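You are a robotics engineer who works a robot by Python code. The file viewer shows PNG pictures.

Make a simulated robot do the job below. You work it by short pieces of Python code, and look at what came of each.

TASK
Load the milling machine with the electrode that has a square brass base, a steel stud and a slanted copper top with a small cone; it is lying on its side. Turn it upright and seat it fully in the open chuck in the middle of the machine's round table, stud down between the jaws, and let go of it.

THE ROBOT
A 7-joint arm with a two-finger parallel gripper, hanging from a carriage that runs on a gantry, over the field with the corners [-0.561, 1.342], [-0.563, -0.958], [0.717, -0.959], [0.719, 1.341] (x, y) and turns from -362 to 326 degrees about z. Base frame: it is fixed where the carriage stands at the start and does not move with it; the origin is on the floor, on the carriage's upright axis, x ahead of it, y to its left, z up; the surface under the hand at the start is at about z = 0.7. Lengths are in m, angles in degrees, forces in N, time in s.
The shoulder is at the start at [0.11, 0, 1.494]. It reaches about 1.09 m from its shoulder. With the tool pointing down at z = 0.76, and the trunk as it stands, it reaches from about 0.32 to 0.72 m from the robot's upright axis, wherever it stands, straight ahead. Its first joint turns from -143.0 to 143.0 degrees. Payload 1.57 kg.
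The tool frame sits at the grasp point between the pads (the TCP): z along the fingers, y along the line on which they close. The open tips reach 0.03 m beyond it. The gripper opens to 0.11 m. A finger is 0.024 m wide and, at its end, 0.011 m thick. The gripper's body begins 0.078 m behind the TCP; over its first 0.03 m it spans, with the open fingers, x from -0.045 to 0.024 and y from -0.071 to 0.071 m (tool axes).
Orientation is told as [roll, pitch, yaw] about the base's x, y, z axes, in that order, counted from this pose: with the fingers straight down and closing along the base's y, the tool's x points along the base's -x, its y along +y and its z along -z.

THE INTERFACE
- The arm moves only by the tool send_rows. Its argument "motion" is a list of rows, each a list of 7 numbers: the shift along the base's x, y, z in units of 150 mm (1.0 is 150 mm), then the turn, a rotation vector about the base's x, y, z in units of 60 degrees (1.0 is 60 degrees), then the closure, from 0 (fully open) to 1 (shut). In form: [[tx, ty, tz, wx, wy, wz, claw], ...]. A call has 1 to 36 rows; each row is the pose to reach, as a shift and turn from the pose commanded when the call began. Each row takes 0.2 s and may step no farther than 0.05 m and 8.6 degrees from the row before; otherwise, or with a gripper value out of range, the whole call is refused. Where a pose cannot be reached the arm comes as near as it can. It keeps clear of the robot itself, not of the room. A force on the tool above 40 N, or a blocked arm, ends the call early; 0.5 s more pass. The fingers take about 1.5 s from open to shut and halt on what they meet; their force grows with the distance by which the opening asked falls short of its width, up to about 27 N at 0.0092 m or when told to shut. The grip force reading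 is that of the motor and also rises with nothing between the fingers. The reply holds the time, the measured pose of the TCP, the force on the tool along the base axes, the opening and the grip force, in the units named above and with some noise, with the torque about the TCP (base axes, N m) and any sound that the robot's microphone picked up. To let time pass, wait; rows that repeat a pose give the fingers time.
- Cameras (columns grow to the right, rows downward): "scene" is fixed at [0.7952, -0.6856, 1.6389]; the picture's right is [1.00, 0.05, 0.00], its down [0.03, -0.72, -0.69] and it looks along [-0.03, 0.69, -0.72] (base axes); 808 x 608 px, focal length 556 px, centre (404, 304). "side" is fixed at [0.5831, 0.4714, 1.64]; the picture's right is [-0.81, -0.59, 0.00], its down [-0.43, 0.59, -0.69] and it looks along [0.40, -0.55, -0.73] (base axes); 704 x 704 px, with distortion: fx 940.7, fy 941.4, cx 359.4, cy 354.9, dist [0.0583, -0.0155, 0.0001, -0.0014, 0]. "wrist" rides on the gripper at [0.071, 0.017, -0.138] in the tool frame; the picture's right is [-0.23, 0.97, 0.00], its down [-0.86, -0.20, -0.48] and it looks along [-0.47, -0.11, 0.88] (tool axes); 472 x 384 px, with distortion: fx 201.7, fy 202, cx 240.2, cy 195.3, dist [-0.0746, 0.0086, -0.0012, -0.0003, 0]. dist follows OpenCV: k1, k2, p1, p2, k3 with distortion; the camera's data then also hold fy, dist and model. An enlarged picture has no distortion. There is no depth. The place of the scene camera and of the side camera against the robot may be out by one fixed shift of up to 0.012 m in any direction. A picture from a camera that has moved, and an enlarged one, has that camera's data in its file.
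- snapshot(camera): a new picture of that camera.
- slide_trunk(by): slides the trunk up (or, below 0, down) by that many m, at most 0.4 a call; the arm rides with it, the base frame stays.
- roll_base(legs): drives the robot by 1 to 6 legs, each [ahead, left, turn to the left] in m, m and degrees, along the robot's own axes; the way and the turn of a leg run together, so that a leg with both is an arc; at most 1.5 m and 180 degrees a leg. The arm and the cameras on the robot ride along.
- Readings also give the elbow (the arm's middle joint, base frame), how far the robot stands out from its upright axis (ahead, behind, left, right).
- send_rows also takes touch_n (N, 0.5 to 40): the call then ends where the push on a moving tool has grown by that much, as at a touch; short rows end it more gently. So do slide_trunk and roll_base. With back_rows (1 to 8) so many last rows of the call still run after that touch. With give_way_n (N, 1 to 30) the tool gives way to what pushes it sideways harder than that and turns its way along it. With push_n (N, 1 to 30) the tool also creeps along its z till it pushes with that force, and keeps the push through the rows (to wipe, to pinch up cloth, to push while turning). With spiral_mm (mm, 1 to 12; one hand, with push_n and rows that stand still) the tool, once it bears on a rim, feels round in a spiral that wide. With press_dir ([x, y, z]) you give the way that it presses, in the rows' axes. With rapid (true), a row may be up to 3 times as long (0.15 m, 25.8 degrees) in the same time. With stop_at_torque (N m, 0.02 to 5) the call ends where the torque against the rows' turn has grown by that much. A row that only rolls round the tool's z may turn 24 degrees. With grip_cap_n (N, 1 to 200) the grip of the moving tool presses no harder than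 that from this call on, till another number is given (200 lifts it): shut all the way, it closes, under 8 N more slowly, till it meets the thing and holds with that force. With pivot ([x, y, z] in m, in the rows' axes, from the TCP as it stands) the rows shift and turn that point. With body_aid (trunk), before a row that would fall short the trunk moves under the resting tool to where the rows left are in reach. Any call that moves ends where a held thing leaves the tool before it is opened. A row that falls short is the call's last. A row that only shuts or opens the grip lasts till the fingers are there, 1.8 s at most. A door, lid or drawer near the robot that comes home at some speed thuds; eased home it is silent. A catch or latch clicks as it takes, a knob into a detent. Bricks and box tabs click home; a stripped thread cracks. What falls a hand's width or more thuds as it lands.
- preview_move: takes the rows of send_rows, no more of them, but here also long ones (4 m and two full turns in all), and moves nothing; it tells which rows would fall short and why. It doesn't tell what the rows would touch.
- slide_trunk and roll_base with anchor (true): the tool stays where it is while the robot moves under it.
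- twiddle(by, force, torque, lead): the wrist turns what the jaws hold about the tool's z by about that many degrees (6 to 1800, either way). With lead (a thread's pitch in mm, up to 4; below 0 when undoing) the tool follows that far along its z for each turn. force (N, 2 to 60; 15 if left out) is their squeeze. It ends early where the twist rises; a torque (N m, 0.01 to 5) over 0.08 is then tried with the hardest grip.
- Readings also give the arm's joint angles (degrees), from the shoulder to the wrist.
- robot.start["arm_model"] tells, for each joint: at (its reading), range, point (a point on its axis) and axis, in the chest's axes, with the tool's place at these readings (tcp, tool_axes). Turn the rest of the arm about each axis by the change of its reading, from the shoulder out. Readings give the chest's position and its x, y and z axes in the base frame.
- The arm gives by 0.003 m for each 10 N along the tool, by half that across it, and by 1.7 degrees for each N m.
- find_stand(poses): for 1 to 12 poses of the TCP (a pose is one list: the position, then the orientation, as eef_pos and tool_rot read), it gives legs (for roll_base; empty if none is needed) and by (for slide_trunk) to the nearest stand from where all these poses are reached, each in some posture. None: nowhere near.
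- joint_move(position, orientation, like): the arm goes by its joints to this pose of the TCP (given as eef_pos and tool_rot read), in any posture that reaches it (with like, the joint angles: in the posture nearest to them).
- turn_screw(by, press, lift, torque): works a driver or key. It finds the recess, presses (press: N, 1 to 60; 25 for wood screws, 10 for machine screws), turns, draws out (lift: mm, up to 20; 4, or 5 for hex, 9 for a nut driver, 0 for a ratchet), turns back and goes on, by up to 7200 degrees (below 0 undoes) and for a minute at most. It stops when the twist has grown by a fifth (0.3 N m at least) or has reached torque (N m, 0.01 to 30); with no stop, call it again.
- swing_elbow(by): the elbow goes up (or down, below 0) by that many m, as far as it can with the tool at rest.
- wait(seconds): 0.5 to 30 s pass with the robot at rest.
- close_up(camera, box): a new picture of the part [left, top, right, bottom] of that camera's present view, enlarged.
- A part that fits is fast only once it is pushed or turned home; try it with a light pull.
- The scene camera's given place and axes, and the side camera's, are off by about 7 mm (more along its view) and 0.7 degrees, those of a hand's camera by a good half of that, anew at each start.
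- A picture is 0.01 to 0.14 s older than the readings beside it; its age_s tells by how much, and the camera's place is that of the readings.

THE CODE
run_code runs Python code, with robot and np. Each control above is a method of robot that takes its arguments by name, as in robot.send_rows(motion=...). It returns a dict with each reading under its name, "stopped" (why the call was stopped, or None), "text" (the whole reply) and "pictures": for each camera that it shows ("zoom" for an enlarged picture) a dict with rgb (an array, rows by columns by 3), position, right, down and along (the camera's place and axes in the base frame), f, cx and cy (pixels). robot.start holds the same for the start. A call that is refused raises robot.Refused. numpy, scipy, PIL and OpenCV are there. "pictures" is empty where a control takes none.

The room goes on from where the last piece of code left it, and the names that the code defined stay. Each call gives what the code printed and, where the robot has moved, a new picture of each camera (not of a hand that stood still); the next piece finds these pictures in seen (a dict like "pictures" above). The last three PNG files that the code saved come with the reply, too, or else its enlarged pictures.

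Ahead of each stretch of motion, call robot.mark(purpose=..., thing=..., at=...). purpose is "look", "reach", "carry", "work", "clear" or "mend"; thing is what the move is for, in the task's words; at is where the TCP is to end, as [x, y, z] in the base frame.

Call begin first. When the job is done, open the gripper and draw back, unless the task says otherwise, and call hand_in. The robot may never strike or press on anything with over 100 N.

Request:
begin()

```text
The code runs in /workdir/runs/start0.
time_s: 0.0
eef_pos: [0.7475, 0.2425, 1.2306]
tool_rot: [0.0, 0.1, 0.0]
force: [-0.3, -0.3, 0.1]
ft_torque: [-0.04, 0.01, 0.03]
opening: 0.11
gripper_force: 0.2
joint angles: [-22.1, 37.0, 0.8, 0.5, -0.7, -37.7, 20.3]
elbow: [0.5455, 0.1678, 1.4814]
trunk travel left (down, up): [-0.347, 0.248]
robot x, y, heading: [-0.0022, -0.0009, -0.1]
stands out: [0.812, 0.14, 0.313, 0.119]
chest position: [-0.0003, -0.0003, 1.4083]
chest axes: [[1.0, 0.0, 0.0], [0.0, 1.0, 0.0], [0.0, 0.0, 1.0]]
at 0 s; pictures: scene, wrist, side
```

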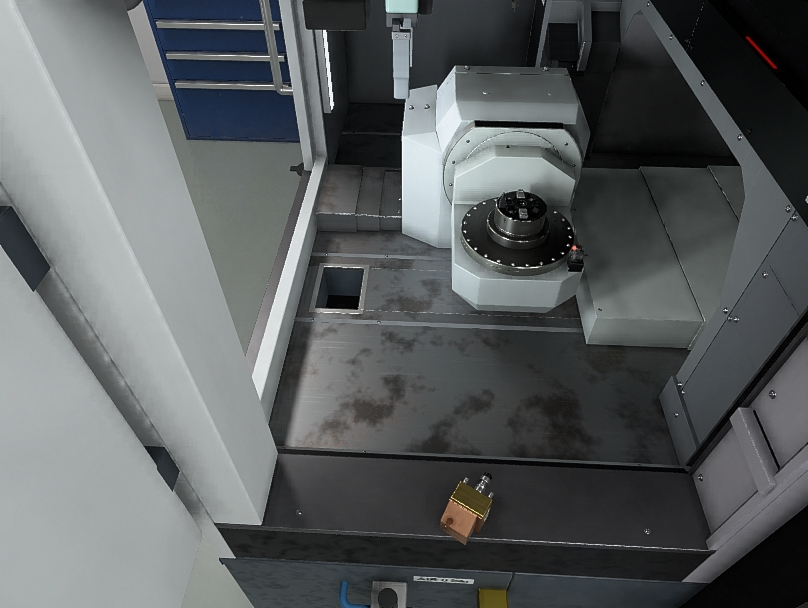

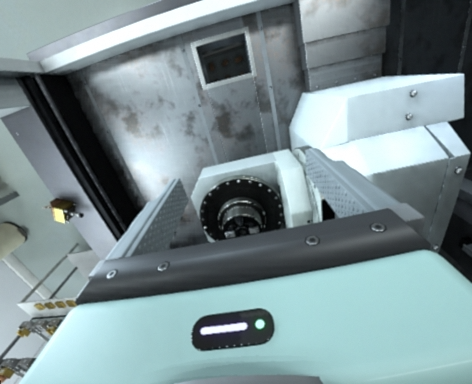

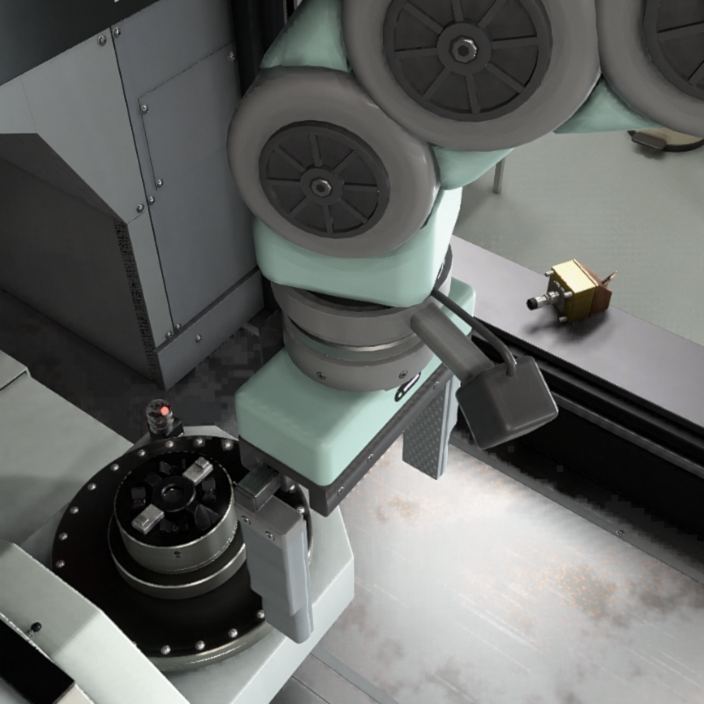

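```python
import numpy as np, json
from PIL import Image
print(robot.start.keys())
print(robot.start['arm_model'])
for k,v in robot.start['pictures'].items():
    print(k,{a:b for a,b in v.items() if a!='rgb'})
Z={}
def cu(name,cam,box):
    r=robot.close_up(camera=cam,box=box)
    p=r['pictures']['zoom']
    Z[name]=p
    Image.fromarray(p['rgb']).save(name+'.png')
    print(name,p['rgb'].shape,{a:b for a,b in p.items() if a!='rgb'})
    return p
cu('sc_el','scene',[415,455,525,565])
cu('si_el','side',[510,235,630,355])
cu('si_ch','side',[95,420,255,580])
```

```text
dict_keys(['stopped', 'text', 'time_s', 'eef_pos', 'tool_rot', 'force', 'ft_torque', 'opening', 'gripper_force', 'joint angles', 'elbow', 'trunk travel left (down, up)', 'robot x, y, heading', 'stands out', 'chest position', 'chest axes', 'pictures', 'arm_model'])
{'at': [-22.08, 37.04, 0.84, 0.5, -0.67, -37.72, 20.26], 'range': [[-141.0, 141.0], [-24.0, 37.0], [-36.0, 36.0], [-17.0, 37.0], [-164.0, 164.0], [-39.0, 39.0], [-172.0, 172.0]], 'point': [[0.11, 0.0, 0.085], [0.2044, 0.0383, -0.0698], [0.3174, 0.0831, -0.0229], [0.5443, 0.1669, 0.0742], [0.6005, 0.1876, 0.0998], [0.748, 0.242, 0.055], [0.748, 0.242, -0.005]], 'axis': [[0.0, 0.0, -1.0], [1.1278, -2.7799, 0.0], [0.668, 0.271, -1.8656], [1.4012, -3.7463, -0.0425], [0.8628, 0.3182, 0.3928], [1.038, -2.8147, 0.0004], [-0.0005, -0.0003, -1.0]], 'slides': [False, False, False, False, False, False, False], 'tcp': [0.7479, 0.2419, -0.178], 'tool_axes': [[-1.0, 0.0003, 0.0005], [0.0003, 1.0, -0.0003], [-0.0005, -0.0003, -1.0]]}
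scene {'position': array([ 0.7952, -0.6856,  1.6389]), 'right': array([0.9989, 0.0459, 0.    ]), 'down': array([ 0.0332, -0.7227, -0.6904]), 'along': array([-0.0317,  0.6897, -0.7234]), 'f': 556.5, 'cx': 404.0, 'cy': 304.0, 'age_s': 0.057}
wrist {'position': array([0.6766, 0.2585, 1.3703]), 'right': array([ 2.259e-01,  9.742e-01, -1.000e-04]), 'down': array([ 0.855 , -0.1982,  0.4792]), 'along': array([ 0.4668, -0.1083, -0.8777]), 'f': 201.7, 'cx': 240.2, 'cy': 195.3, 'fy': 202.0, 'dist': array([-0.0746,  0.0086, -0.0012, -0.0003,  0.    ]), 'model': 'radial', 'age_s': 0.036}
side {'position': array([0.5831, 0.4714, 1.64  ]), 'right': array([-0.8083, -0.5888,  0.    ]), 'down': array([-0.4282,  0.5879, -0.6863]), 'along': array([ 0.4041, -0.5547, -0.7273]), 'f': 940.7, 'cx': 359.4, 'cy': 354.9, 'fy': 941.4, 'dist': array([ 0.0583, -0.0155,  0.0001, -0.0014,  0.    ]), 'model': 'radial', 'age_s': 0.05}
sc_el (608, 808, 3) {'position': array([ 0.7952, -0.6856,  1.6389]), 'right': array([0.9989, 0.0459, 0.    ]), 'down': array([ 0.0332, -0.7227, -0.6904]), 'along': array([-0.0317,  0.6897, -0.7234]), 'f': 3076.1, 'cx': 39.2, 'cy': -834.6, 'age_s': 0.057}
si_el (704, 704, 3) {'position': array([0.5831, 0.4714, 1.64  ]), 'right': array([-0.8083, -0.5888,  0.    ]), 'down': array([-0.4282,  0.5879, -0.6863]), 'along': array([ 0.4041, -0.5547, -0.7273]), 'f': 5533.0, 'cx': -883.3, 'cy': 703.4, 'age_s': 0.05}
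si_ch (704, 704, 3) {'position': array([0.5831, 0.4714, 1.64  ]), 'right': array([-0.8083, -0.5888,  0.    ]), 'down': array([-0.4282,  0.5879, -0.6863]), 'along': array([ 0.4041, -0.5547, -0.7273]), 'f': 4158.2, 'cx': 1162.3, 'cy': -285.9, 'age_s': 0.05}
at 0 s; pictures: sc_el.png, si_el.png, si_ch.png
```

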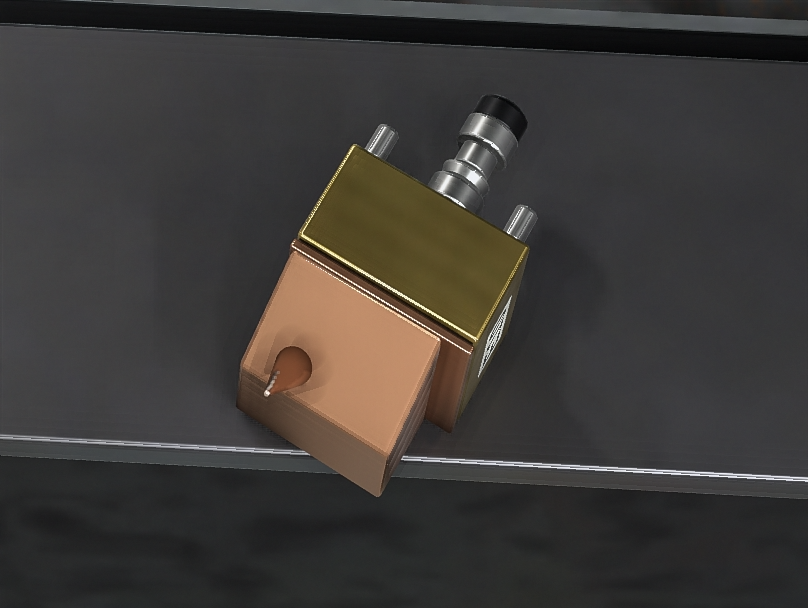

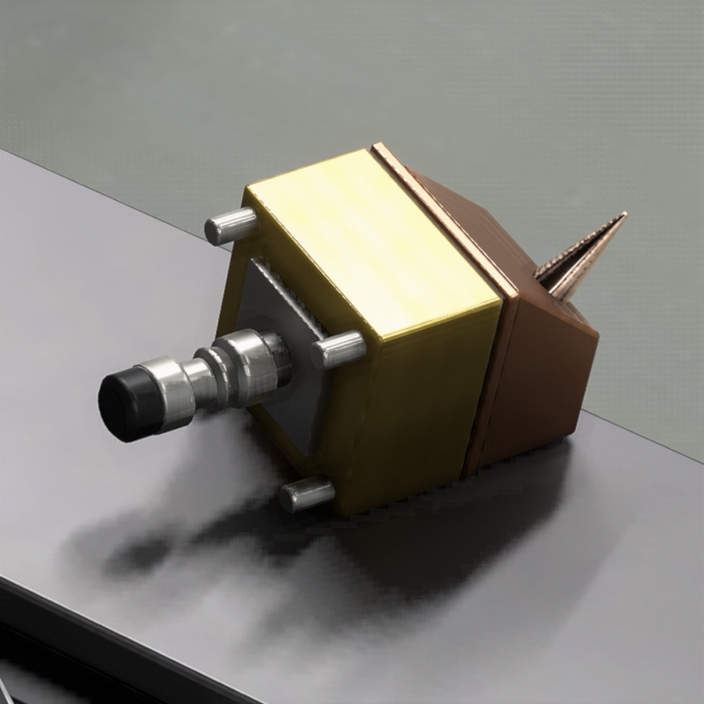

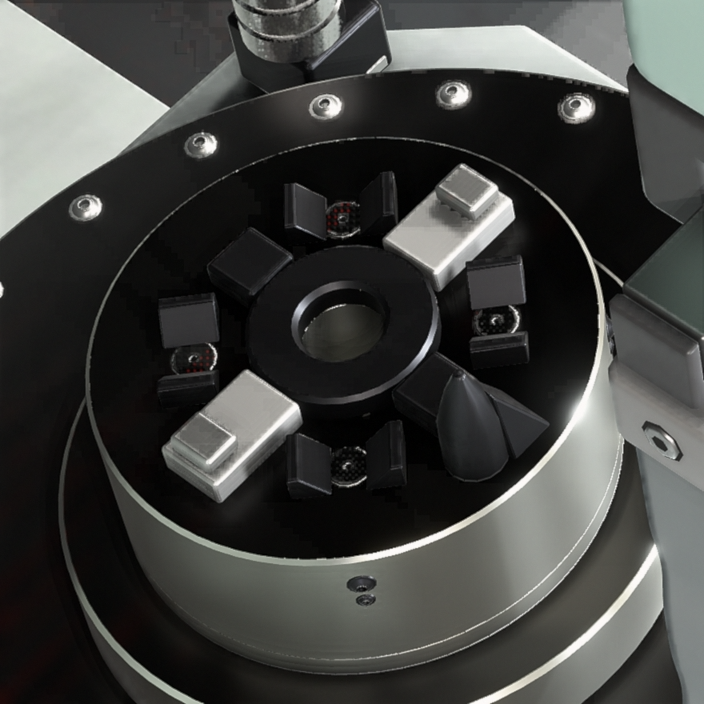

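```python
cu('sc_ch','scene',[480,175,560,255])
cu('wr_ch','wrist',[190,165,300,250])
cu('wr_el','wrist',[25,170,115,250])
```

```text
sc_ch (608, 808, 3) {'position': array([ 0.7952, -0.6856,  1.6389]), 'right': array([0.9989, 0.0459, 0.    ]), 'down': array([ 0.0332, -0.7227, -0.6904]), 'along': array([-0.0317,  0.6897, -0.7234]), 'f': 4229.6, 'cx': -477.6, 'cy': 980.4, 'age_s': 0.057}
wr_ch (383, 472, 3) {'position': array([0.6766, 0.2585, 1.3703]), 'right': array([ 2.259e-01,  9.742e-01, -1.000e-04]), 'down': array([ 0.855 , -0.1982,  0.4792]), 'along': array([ 0.4668, -0.1083, -0.8777]), 'f': 855.7, 'cx': 215.0, 'cy': 138.4, 'age_s': 0.036}
wr_el (383, 472, 3) {'position': array([0.6766, 0.2585, 1.3703]), 'right': array([ 2.259e-01,  9.742e-01, -1.000e-04]), 'down': array([ 0.855 , -0.1982,  0.4792]), 'along': array([ 0.4668, -0.1083, -0.8777]), 'f': 880.5, 'cx': 1033.8, 'cy': 118.7, 'age_s': 0.036}
at 0 s; pictures: sc_ch.png, wr_ch.png, wr_el.png
```

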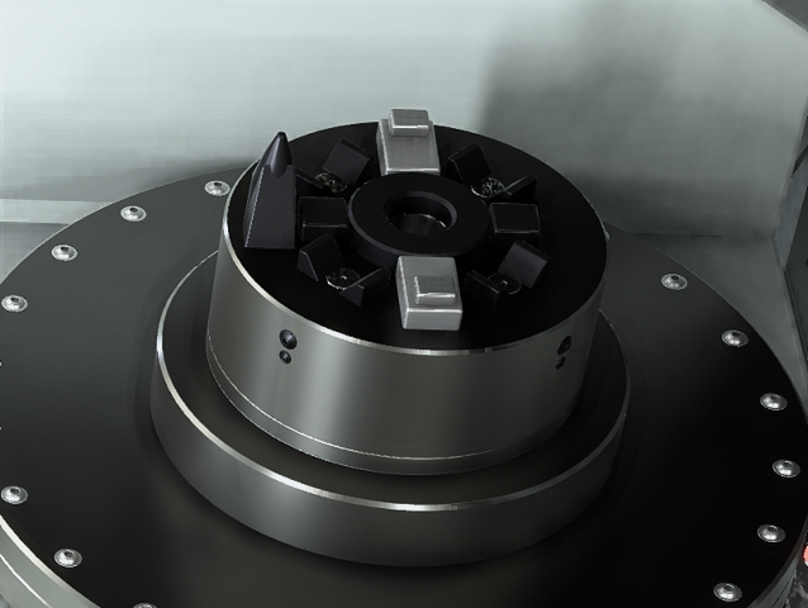

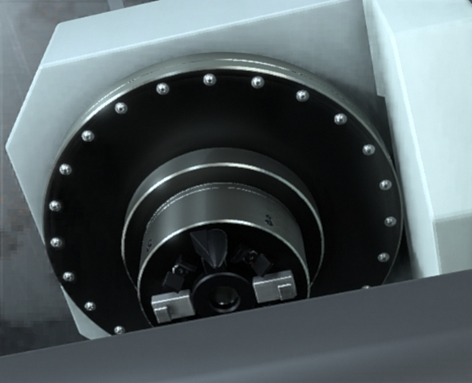

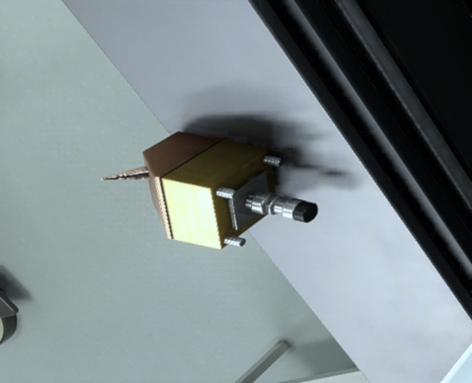

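```python
import cv2
np.set_printoptions(precision=4,suppress=True,linewidth=150)
def ray(p,uv):
    u,v=uv
    fy=p.get('fy',p['f'])
    x=(u-p['cx'])/p['f']; y=(v-p['cy'])/fy
    if 'dist' in p:
        K=np.array([[p['f'],0,p['cx']],[0,fy,p['cy']],[0,0,1.]])
        x,y=cv2.undistortPointsIter(np.array([[[u,v]]],float),K,np.array(p['dist'],float),None,None,(3,100,1e-10))[0,0]
    d=x*np.array(p['right'])+y*np.array(p['down'])+np.array(p['along'])
    return np.array(p['position'],float),d/np.linalg.norm(d)
def tri(*obs):
    A=np.zeros((3,3));b=np.zeros(3);rs=[]
    for p,uv in obs:
        o,d=ray(p,uv);M=np.eye(3)-np.outer(d,d);A+=M;b+=M@o;rs.append((o,M))
    X=np.linalg.solve(A,b)
    return X,[round(float(np.linalg.norm(M@(X-o))),4) for o,M in rs]
def proj(p,X):
    X=np.atleast_2d(X)-np.array(p['position'])
    z=X@np.array(p['along']);x=X@np.array(p['right'])/z;y=X@np.array(p['down'])/z
    if 'dist' in p:
        k1,k2,p1,p2,k3=p['dist'];r2=x*x+y*y;s=1+k1*r2+k2*r2**2+k3*r2**3
        x,y=x*s+2*p1*x*y+p2*(r2+2*x*x),y*s+p1*(r2+2*y*y)+2*p2*x*y
    return np.c_[x*p['f']+p['cx'],y*p.get('fy',p['f'])+p['cy']]
def onz(p,uv,z):
    o,d=ray(p,uv);return o+d*(z-o[2])/d[2]
pts={'A':((356,145),(381,338),(215,187)),'B':((529,247),(247,186),(222,249)),'C':((476,342),(368,149),(170,237)),'D':((300,236),(502,302),(162,177)),
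'tip':((267,395),(626,212),(102,178)),'pinA':((387,130),(320,354),(234,194)),'pinB':((526,211),(214,231),(242,243))}
P={}
for k,(a,b,c) in pts.items():
    X,e=tri((Z['sc_el'],a),(Z['si_el'],b));P[k]=X
    print(k,X,e,tri((Z['sc_el'],a),(Z['si_el'],b),(Z['wr_el'],c)))
for a,b in ['AB','BC','CD','DA']: print(a,b,P[b]-P[a],np.linalg.norm(P[b]-P[a]))
print('chuck')
ch={'hole':((422,211),(341,320),(225,298)),'spike':((282,134),(461,373),None),'jaw+y':((410,117),(204,438),(287,290)),'jaw-y':((436,286),(468,186),(160,313))}
for k,(a,b,c) in ch.items():
    X,e=tri((Z['sc_ch'],a),(Z['si_ch'],b));P[k]=X
    print(k,X,e, tri((Z['sc_ch'],a),(Z['si_ch'],b),(Z['wr_ch'],c)) if c else '')
```

```text
A [ 0.8562 -0.3215  0.8974] [0.0033, 0.0033] (array([ 0.857 , -0.3212,  0.8973]), [0.0026, 0.004, 0.0015])
B [ 0.8989 -0.3464  0.8972] [0.0031, 0.0031] (array([ 0.8997, -0.3465,  0.8981]), [0.0021, 0.0041, 0.0021])
C [ 0.8844 -0.3711  0.8972] [0.0031, 0.0031] (array([ 0.8844, -0.3715,  0.8987]), [0.0029, 0.0037, 0.0015])
D [ 0.8418 -0.3458  0.8965] [0.0032, 0.0032] (array([ 0.8423, -0.3462,  0.8978]), [0.0025, 0.004, 0.0018])
tip [ 0.8336 -0.3857  0.8958] [0.0029, 0.0029] (array([ 0.8344, -0.3858,  0.8967]), [0.0021, 0.0039, 0.0019])
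pinA [ 0.865  -0.3148  0.8931] [0.003, 0.003] (array([ 0.8655, -0.3151,  0.8941]), [0.0023, 0.0037, 0.0016])
pinB [ 0.8994 -0.335   0.8929] [0.003, 0.003] (array([ 0.9002, -0.3352,  0.8941]), [0.002, 0.0041, 0.0022])
A B [ 0.0427 -0.025  -0.0001] 0.04943551081251969
B C [-0.0145 -0.0246 -0.    ] 0.028588471822461475
C D [-0.0426  0.0253 -0.0007] 0.04951180773095317
D A [0.0144 0.0244 0.0008] 0.028325177002545943
chuck
hole [0.9768 0.1983 1.0001] [0.0051, 0.0051] (array([0.9758, 0.197 , 0.9994]), [0.0065, 0.0038, 0.0031])
spike [0.9395 0.2023 1.0194] [0.005, 0.005] 
jaw+y [0.9766 0.2334 1.0039] [0.0052, 0.0052] (array([0.9755, 0.2319, 1.003 ]), [0.0068, 0.0038, 0.0035])
jaw-y [0.9764 0.163  1.0035] [0.0048, 0.0048] (array([0.9751, 0.1611, 1.0031]), [0.0064, 0.0037, 0.0037])
at 0 s; pictures: none, as the robot has not moved
```

```python
S=robot.start['pictures']
for k in S: Image.fromarray(S[k]['rgb']).resize((S[k]['rgb'].shape[1]*2,S[k]['rgb'].shape[0]*2),Image.LANCZOS).save('full_'+k+'.png')
sc=S['scene']
for n,uv in {'post front-in':(262,524),'post back-in':(276,452),'post front-out':(216,524),'ledge right front':(712,548),'ledge right back':(690,472)}.items():
    print(n,onz(sc,uv,0.847))
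for n,uv in {'sill a':(262,400),'sill b':(322,165)}.items():
    print(n,[onz(sc,uv,z) for z in (0.75,0.8,0.85,0.9)])
print(robot.start['text'])
```

```text
post front-in [ 0.5778 -0.3738  0.847 ]
post back-in [ 0.5746 -0.2605  0.847 ]
post front-out [ 0.5122 -0.3768  0.847 ]
ledge right front [ 1.2086 -0.3783  0.847 ]
ledge right back [ 1.2131 -0.2648  0.847 ]
sill a [array([ 0.4989, -0.1018,  0.75  ]), array([ 0.5155, -0.1346,  0.8   ]), array([ 0.5322, -0.1675,  0.85  ]), array([ 0.5489, -0.2003,  0.9   ])]
sill b [array([0.4932, 0.7075, 0.75  ]), array([0.5102, 0.6291, 0.8   ]), array([0.5272, 0.5508, 0.85  ]), array([0.5442, 0.4724, 0.9   ])]
time_s: 0.0
eef_pos: [0.7475, 0.2425, 1.2306]
tool_rot: [0.0, 0.1, 0.0]
force: [-0.3, -0.3, 0.1]
ft_torque: [-0.04, 0.01, 0.03]
opening: 0.11
gripper_force: 0.2
joint angles: [-22.1, 37.0, 0.8, 0.5, -0.7, -37.7, 20.3]
elbow: [0.5455, 0.1678, 1.4814]
trunk travel left (down, up): [-0.347, 0.248]
robot x, y, heading: [-0.0022, -0.0009, -0.1]
stands out: [0.812, 0.14, 0.313, 0.119]
chest position: [-0.0003, -0.0003, 1.4083]
chest axes: [[1.0, 0.0, 0.0], [0.0, 1.0, 0.0], [0.0, 0.0, 1.0]]
at 0 s; pictures: full_scene.png, full_wrist.png, full_side.png
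```

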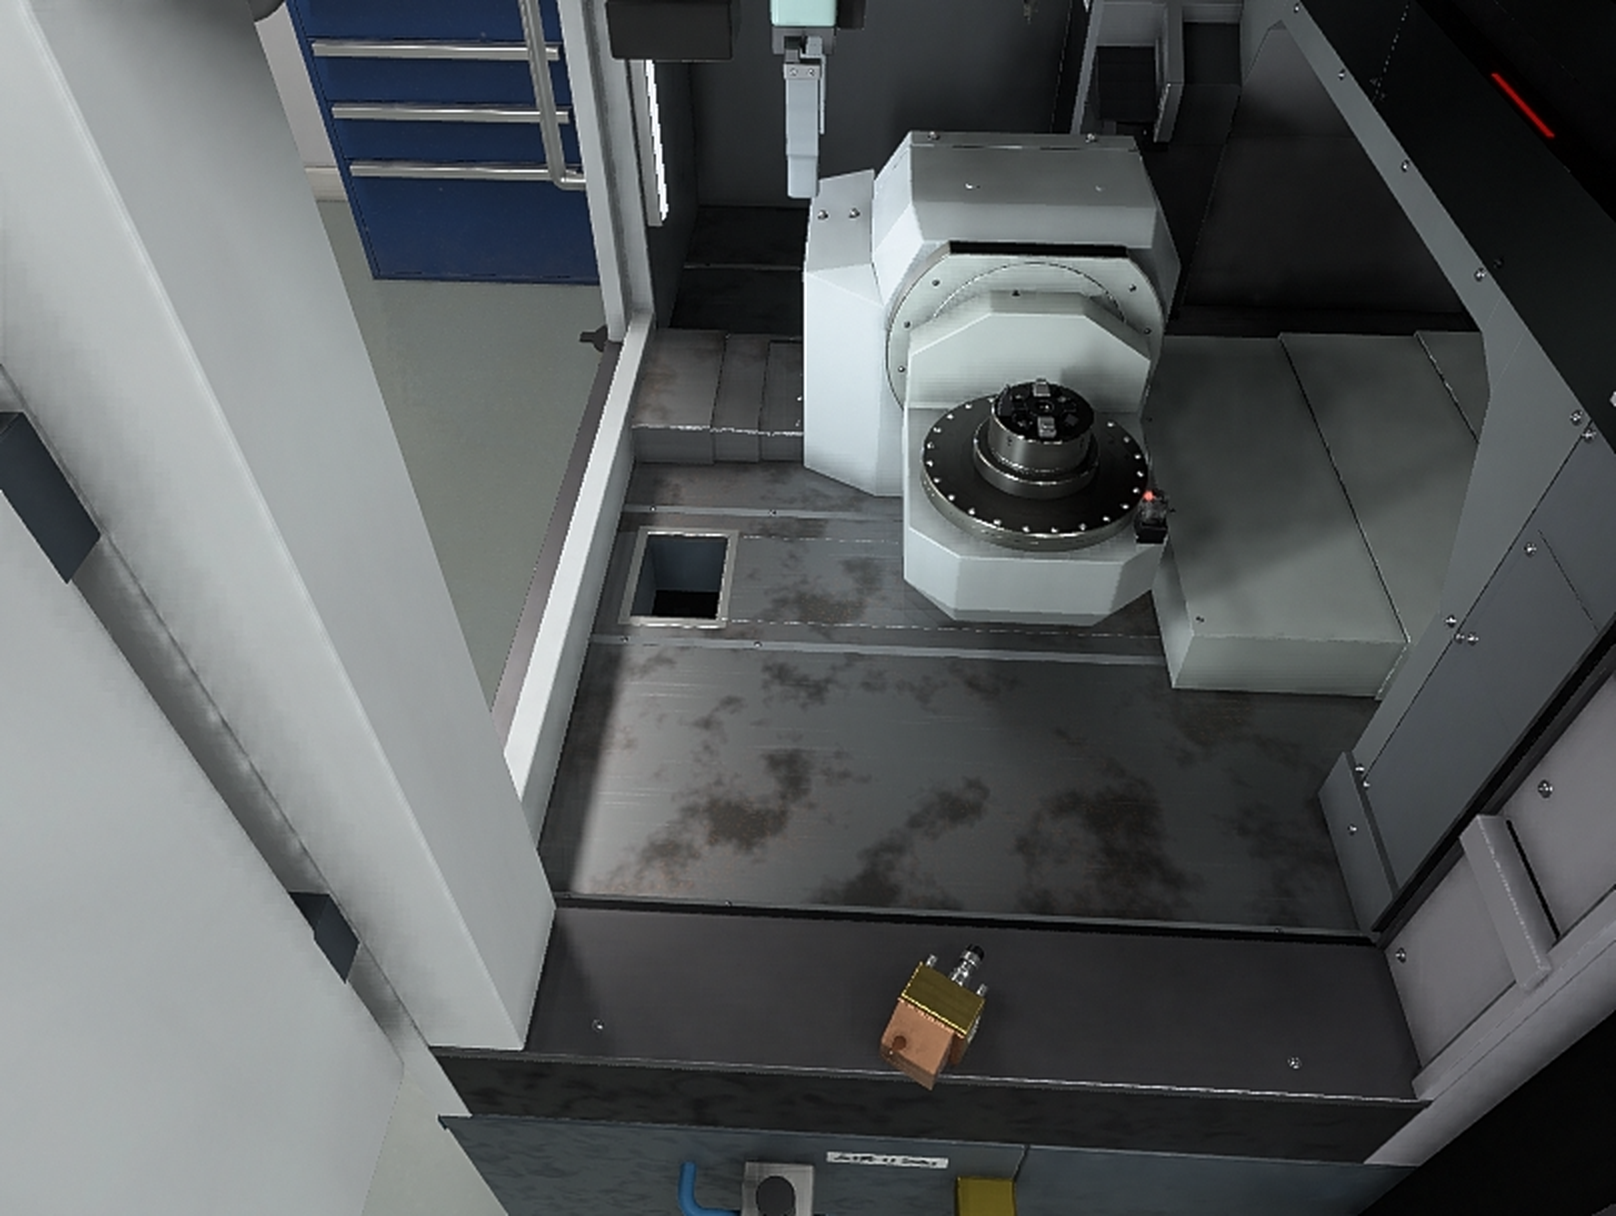

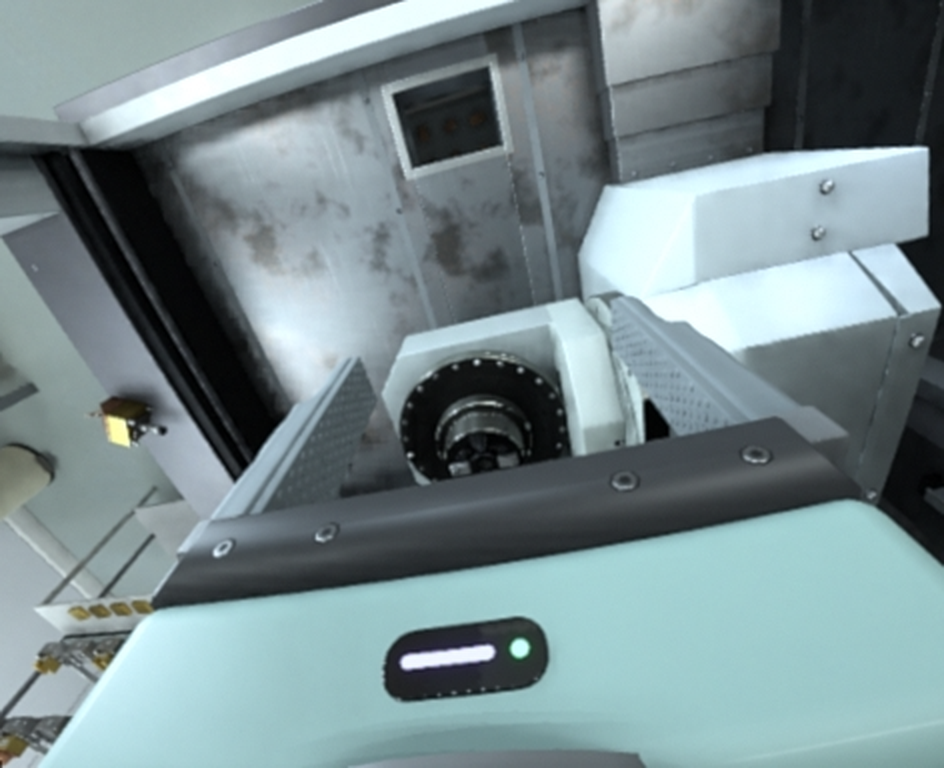

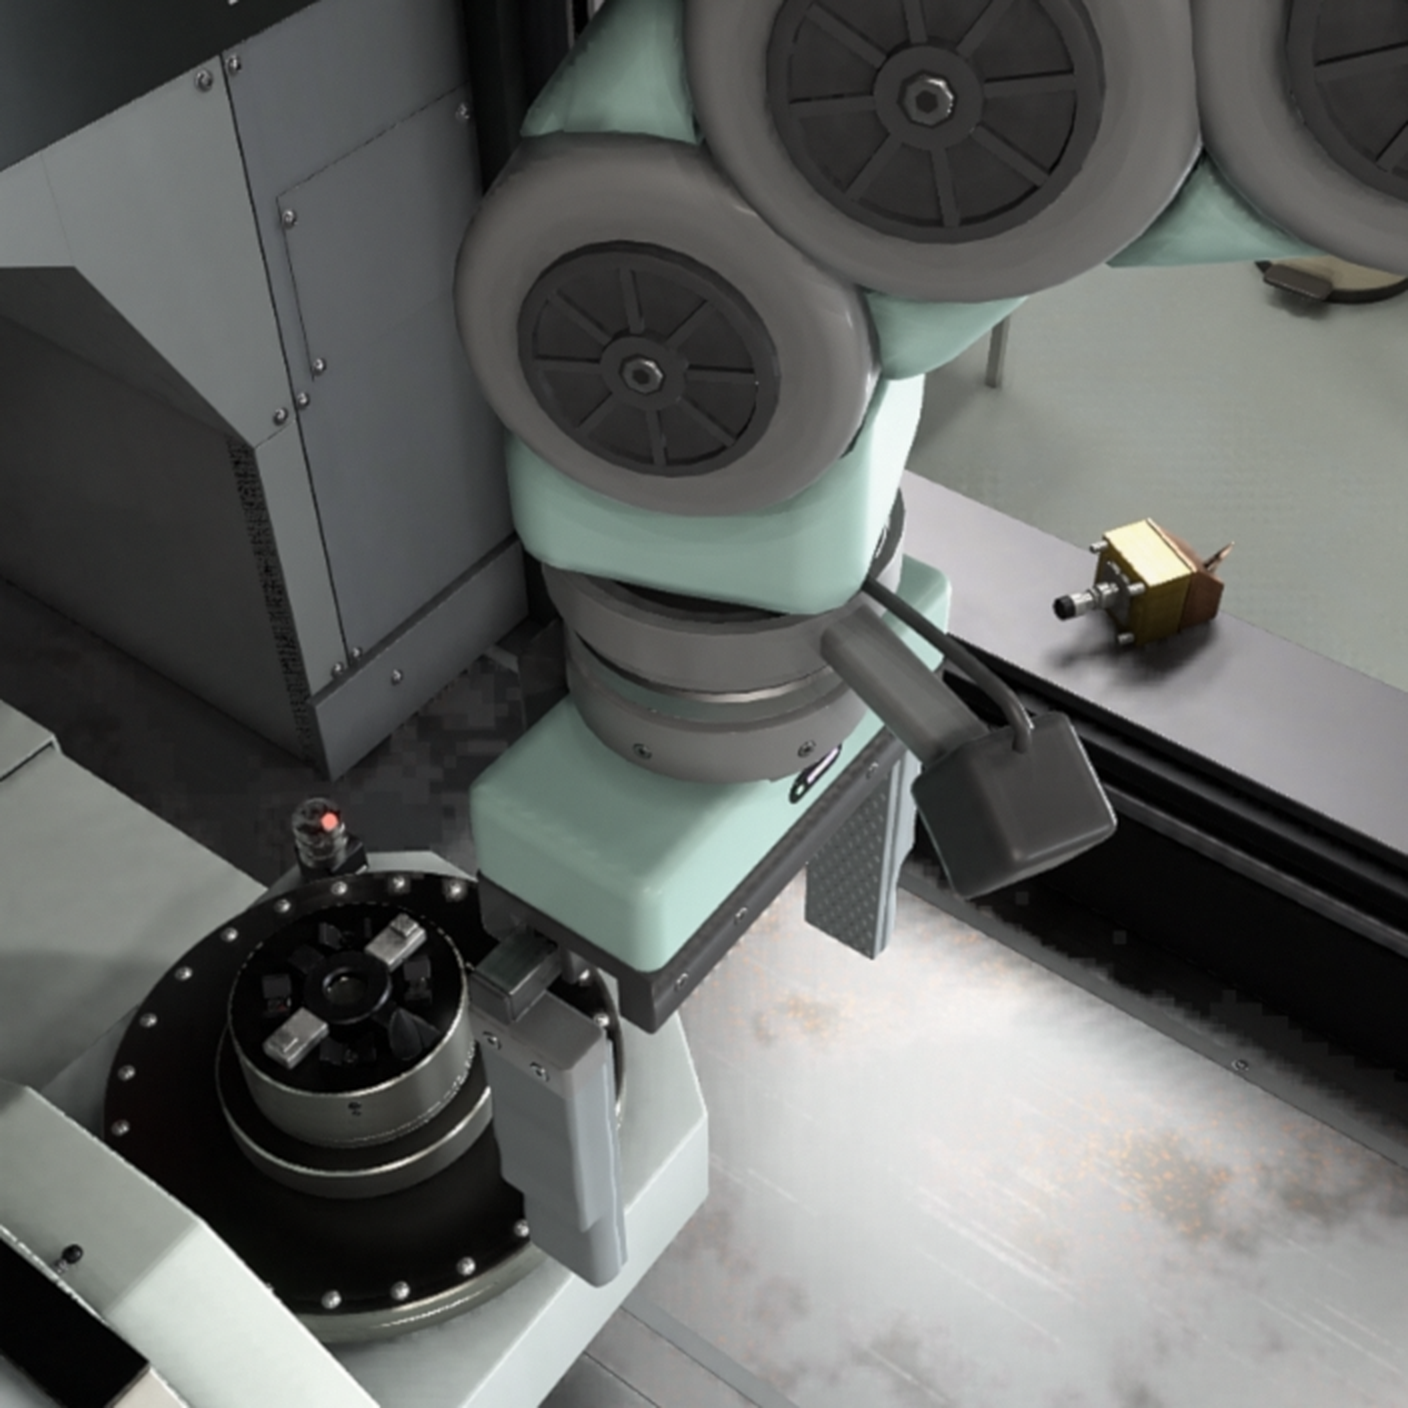

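```python
cu('sc_f','scene',[340,0,470,110])
cu('si_f1','side',[210,480,380,650])
cu('si_f2','side',[380,350,570,490])
```

```text
sc_f (608, 808, 3) {'position': array([ 0.7952, -0.6856,  1.6389]), 'right': array([0.9989, 0.0459, 0.    ]), 'down': array([ 0.0332, -0.7227, -0.6904]), 'along': array([-0.0317,  0.6897, -0.7234]), 'f': 3076.1, 'cx': 398.5, 'cy': 1680.3, 'age_s': 0.057}
si_f1 (704, 704, 3) {'position': array([0.5831, 0.4714, 1.64  ]), 'right': array([-0.8083, -0.5888,  0.    ]), 'down': array([-0.4282,  0.5879, -0.6863]), 'along': array([ 0.4041, -0.5547, -0.7273]), 'f': 3906.1, 'cx': 618.2, 'cy': -515.8, 'age_s': 0.05}
si_f2 (704, 704, 3) {'position': array([0.5831, 0.4714, 1.64  ]), 'right': array([-0.8083, -0.5888,  0.    ]), 'down': array([-0.4282,  0.5879, -0.6863]), 'along': array([ 0.4041, -0.5547, -0.7273]), 'f': 3494.2, 'cx': -76.7, 'cy': 110.7, 'age_s': 0.05}
at 0 s; pictures: sc_f.png, si_f1.png, si_f2.png
```

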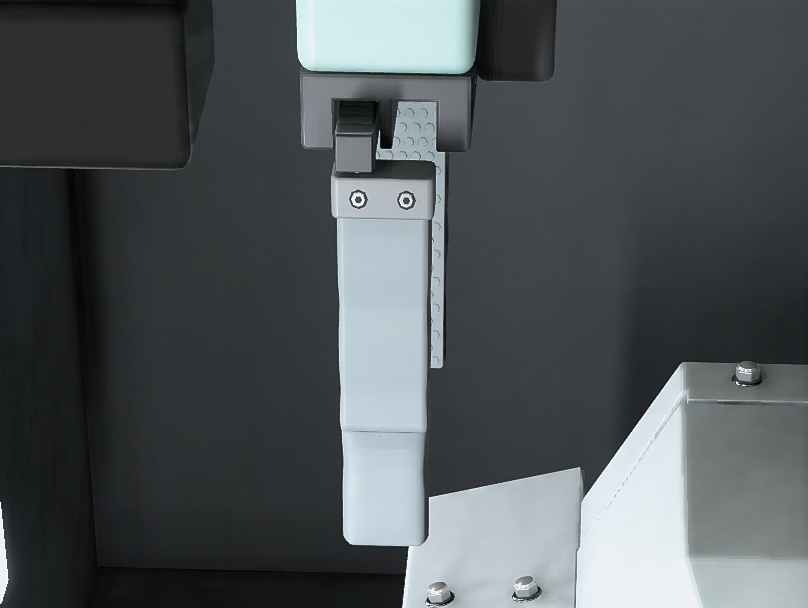

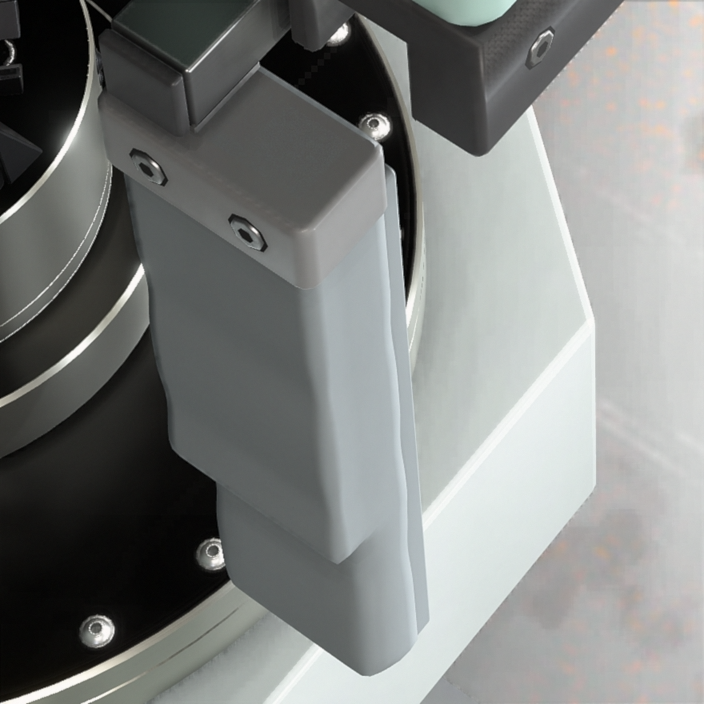

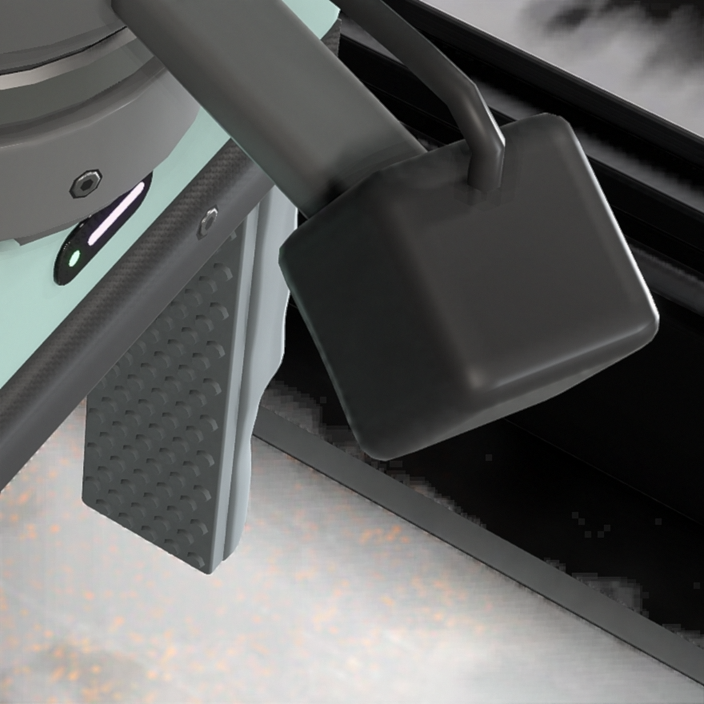

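```python
cu('sc_top','scene',[440,0,808,277])
cu('sc_tab','scene',[440,160,610,288])
cu('si_tab','side',[20,380,344,704])
```

```text
sc_top (608, 808, 3) {'position': array([ 0.7952, -0.6856,  1.6389]), 'right': array([0.9989, 0.0459, 0.    ]), 'down': array([ 0.0332, -0.7227, -0.6904]), 'along': array([-0.0317,  0.6897, -0.7234]), 'f': 1221.6, 'cx': -78.8, 'cy': 667.3, 'age_s': 0.057}
sc_tab (608, 808, 3) {'position': array([ 0.7952, -0.6856,  1.6389]), 'right': array([0.9989, 0.0459, 0.    ]), 'down': array([ 0.0332, -0.7227, -0.6904]), 'along': array([-0.0317,  0.6897, -0.7234]), 'f': 2643.5, 'cx': -170.8, 'cy': 684.0, 'age_s': 0.057}
si_tab (704, 704, 3) {'position': array([0.5831, 0.4714, 1.64  ]), 'right': array([-0.8083, -0.5888,  0.    ]), 'down': array([-0.4282,  0.5879, -0.6863]), 'along': array([ 0.4041, -0.5547, -0.7273]), 'f': 2061.3, 'cx': 737.1, 'cy': -54.6, 'age_s': 0.05}
at 0 s; pictures: sc_top.png, sc_tab.png, si_tab.png
```

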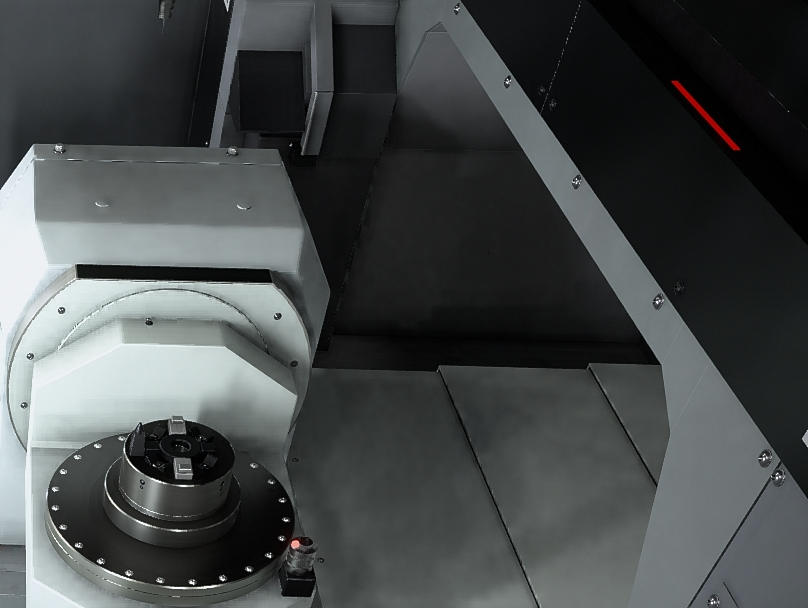

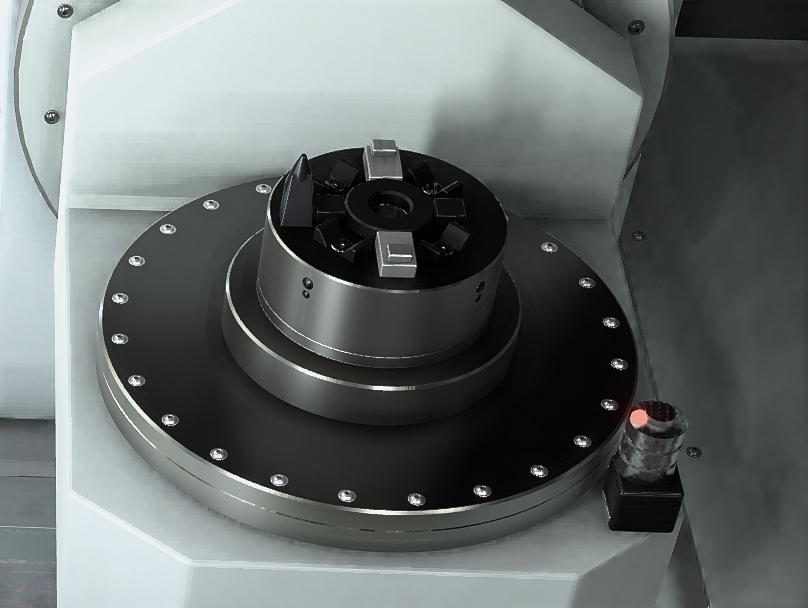

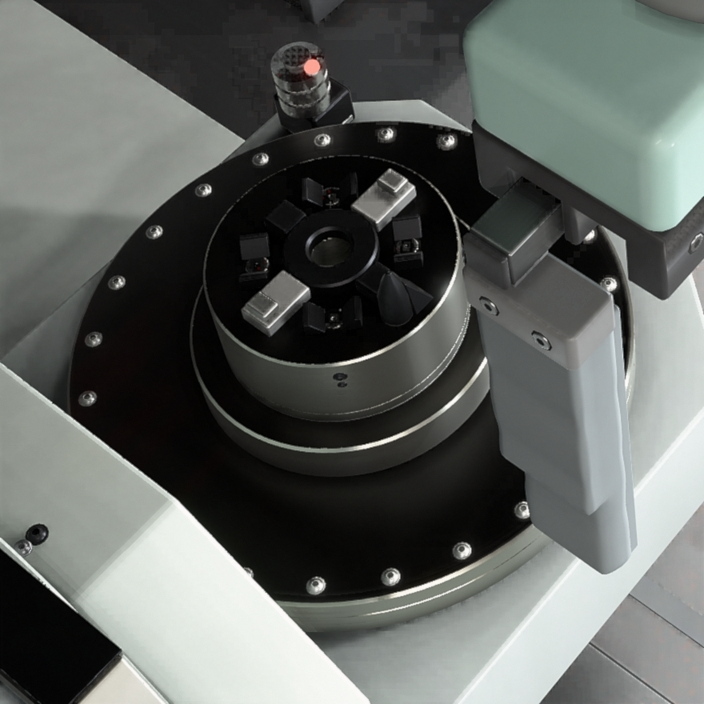

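```python
from scipy.spatial.transform import Rotation as Rot
from scipy.optimize import least_squares
R0=np.diag([-1.,1,-1])
def toolR(rpy): return Rot.from_euler('xyz',rpy,degrees=True).as_matrix()@R0
def toRPY(R): return Rot.from_matrix(R@R0.T).as_euler('xyz',degrees=True)
st=robot.start
b_sc=[(263,188),(210,204),(167,229),(136,261),(120,298),(119,339),(136,381),(170,420),(218,454),(279,481),(347,496),(416,499),(482,491),(539,471),(582,441),(609,404),(619,364),(611,322),(587,283),(549,247)]
b_si=[(87,398),(95,339),(116,283),(154,232),(204,190),(261,159),(323,140),(386,134),(447,141),(609,285),(523,510),(462,550),(391,577),(317,585)]
b_wr=[(119,330),(89,307),(68,276),(56,243),(55,205),(65,169),(88,136),(121,108),(163,88),(209,79),(257,82),(302,95),(340,119),(369,149),(385,185),(389,221),(383,257)]
for nm,L in (('sc_tab',b_sc),('si_tab',b_si),('wr_ch',b_wr)):
    X=np.array([onz(Z[nm],uv,0.935) for uv in L])
    A=np.c_[2*X[:,:2],np.ones(len(X))];s=np.linalg.lstsq(A,(X[:,:2]**2).sum(1),rcond=None)[0]
    print(nm,s[:2],np.sqrt(s[2]+s[0]**2+s[1]**2),np.round(np.degrees(np.arctan2(X[:,1]-s[1],X[:,0]-s[0])),1))
T=np.array(st['eef_pos']);R=toolR(st['tool_rot'])
for nm,uv,t in [('si_f2',(83,502),(-.012,-.055,.03)),('si_f2',(211,574),(.012,-.055,.03)),('si_f1',(429,624),(.012,.055,.03)),('sc_f',(443,368),(-.012,.055,.03)),('sc_f',(385,545),(0,-.066,.03))]:
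    X=T+R@np.array(t);print(nm,uv,proj(Z[nm],X), (proj(Z[nm],X)-uv)/Z[nm]['f']*np.linalg.norm(X-Z[nm]['position']))
cu('wr_f','wrist',[120,130,380,260])
cu('si_wall','side',[80,10,260,360])
cu('sc_wall','scene',[660,190,808,430])
```

```text
sc_tab [0.9809 0.2018] 0.10515208245212912 [ 110.1  125.1  140.2  155.4  170.4 -174.3 -159.  -144.  -129.2 -114.1  -99.3  -84.6  -69.7  -54.8  -39.7  -24.5   -9.5    5.8   20.6   35.9]
si_tab [0.9709 0.1982] 0.10379566035951523 [  50.7   35.8   21.     5.9   -9.3  -24.3  -39.3  -54.3  -69.3 -129.4  170.5  155.7  140.7  126. ]
wr_ch [0.9731 0.194 ] 0.103337709182475 [ -53.8  -68.6  -83.9  -98.4 -114.1 -129.  -144.  -159.1 -174.3  171.1  156.2  141.3  126.2  111.3   96.2   81.5   66.3]
si_f2 (83, 502) [[ 80.1795 487.6774]] [[-0.0004 -0.0023]]
si_f2 (211, 574) [[208.8657 560.9711]] [[-0.0003 -0.002 ]]
si_f1 (429, 624) [[448.4868 580.7751]] [[ 0.0025 -0.0055]]
sc_f (443, 368) [[427.5586 417.2757]] [[-0.0054  0.0173]]
sc_f (385, 545) [[371.1152 595.5361]] [[-0.0044  0.0159]]
wr_f (383, 472, 3) {'position': array([0.6766, 0.2585, 1.3703]), 'right': array([ 0.2259,  0.9742, -0.0001]), 'down': array([ 0.855 , -0.1982,  0.4792]), 'along': array([ 0.4668, -0.1083, -0.8777]), 'f': 351.3, 'cx': 216.8, 'cy': 191.4, 'age_s': 0.036}
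si_wall (704, 704, 3) {'position': array([0.5831, 0.4714, 1.64  ]), 'right': array([-0.8083, -0.5888,  0.    ]), 'down': array([-0.4282,  0.5879, -0.6863]), 'along': array([ 0.4041, -0.5547, -0.7273]), 'f': 1908.9, 'cx': 722.5, 'cy': 693.6, 'age_s': 0.05}
sc_wall (608, 808, 3) {'position': array([ 0.7952, -0.6856,  1.6389]), 'right': array([0.9989, 0.0459, 0.    ]), 'down': array([ 0.0332, -0.7227, -0.6904]), 'along': array([-0.0317,  0.6897, -0.7234]), 'f': 1409.9, 'cx': -215.5, 'cy': 288.8, 'age_s': 0.057}
at 0 s; pictures: wr_f.png, si_wall.png, sc_wall.png
```

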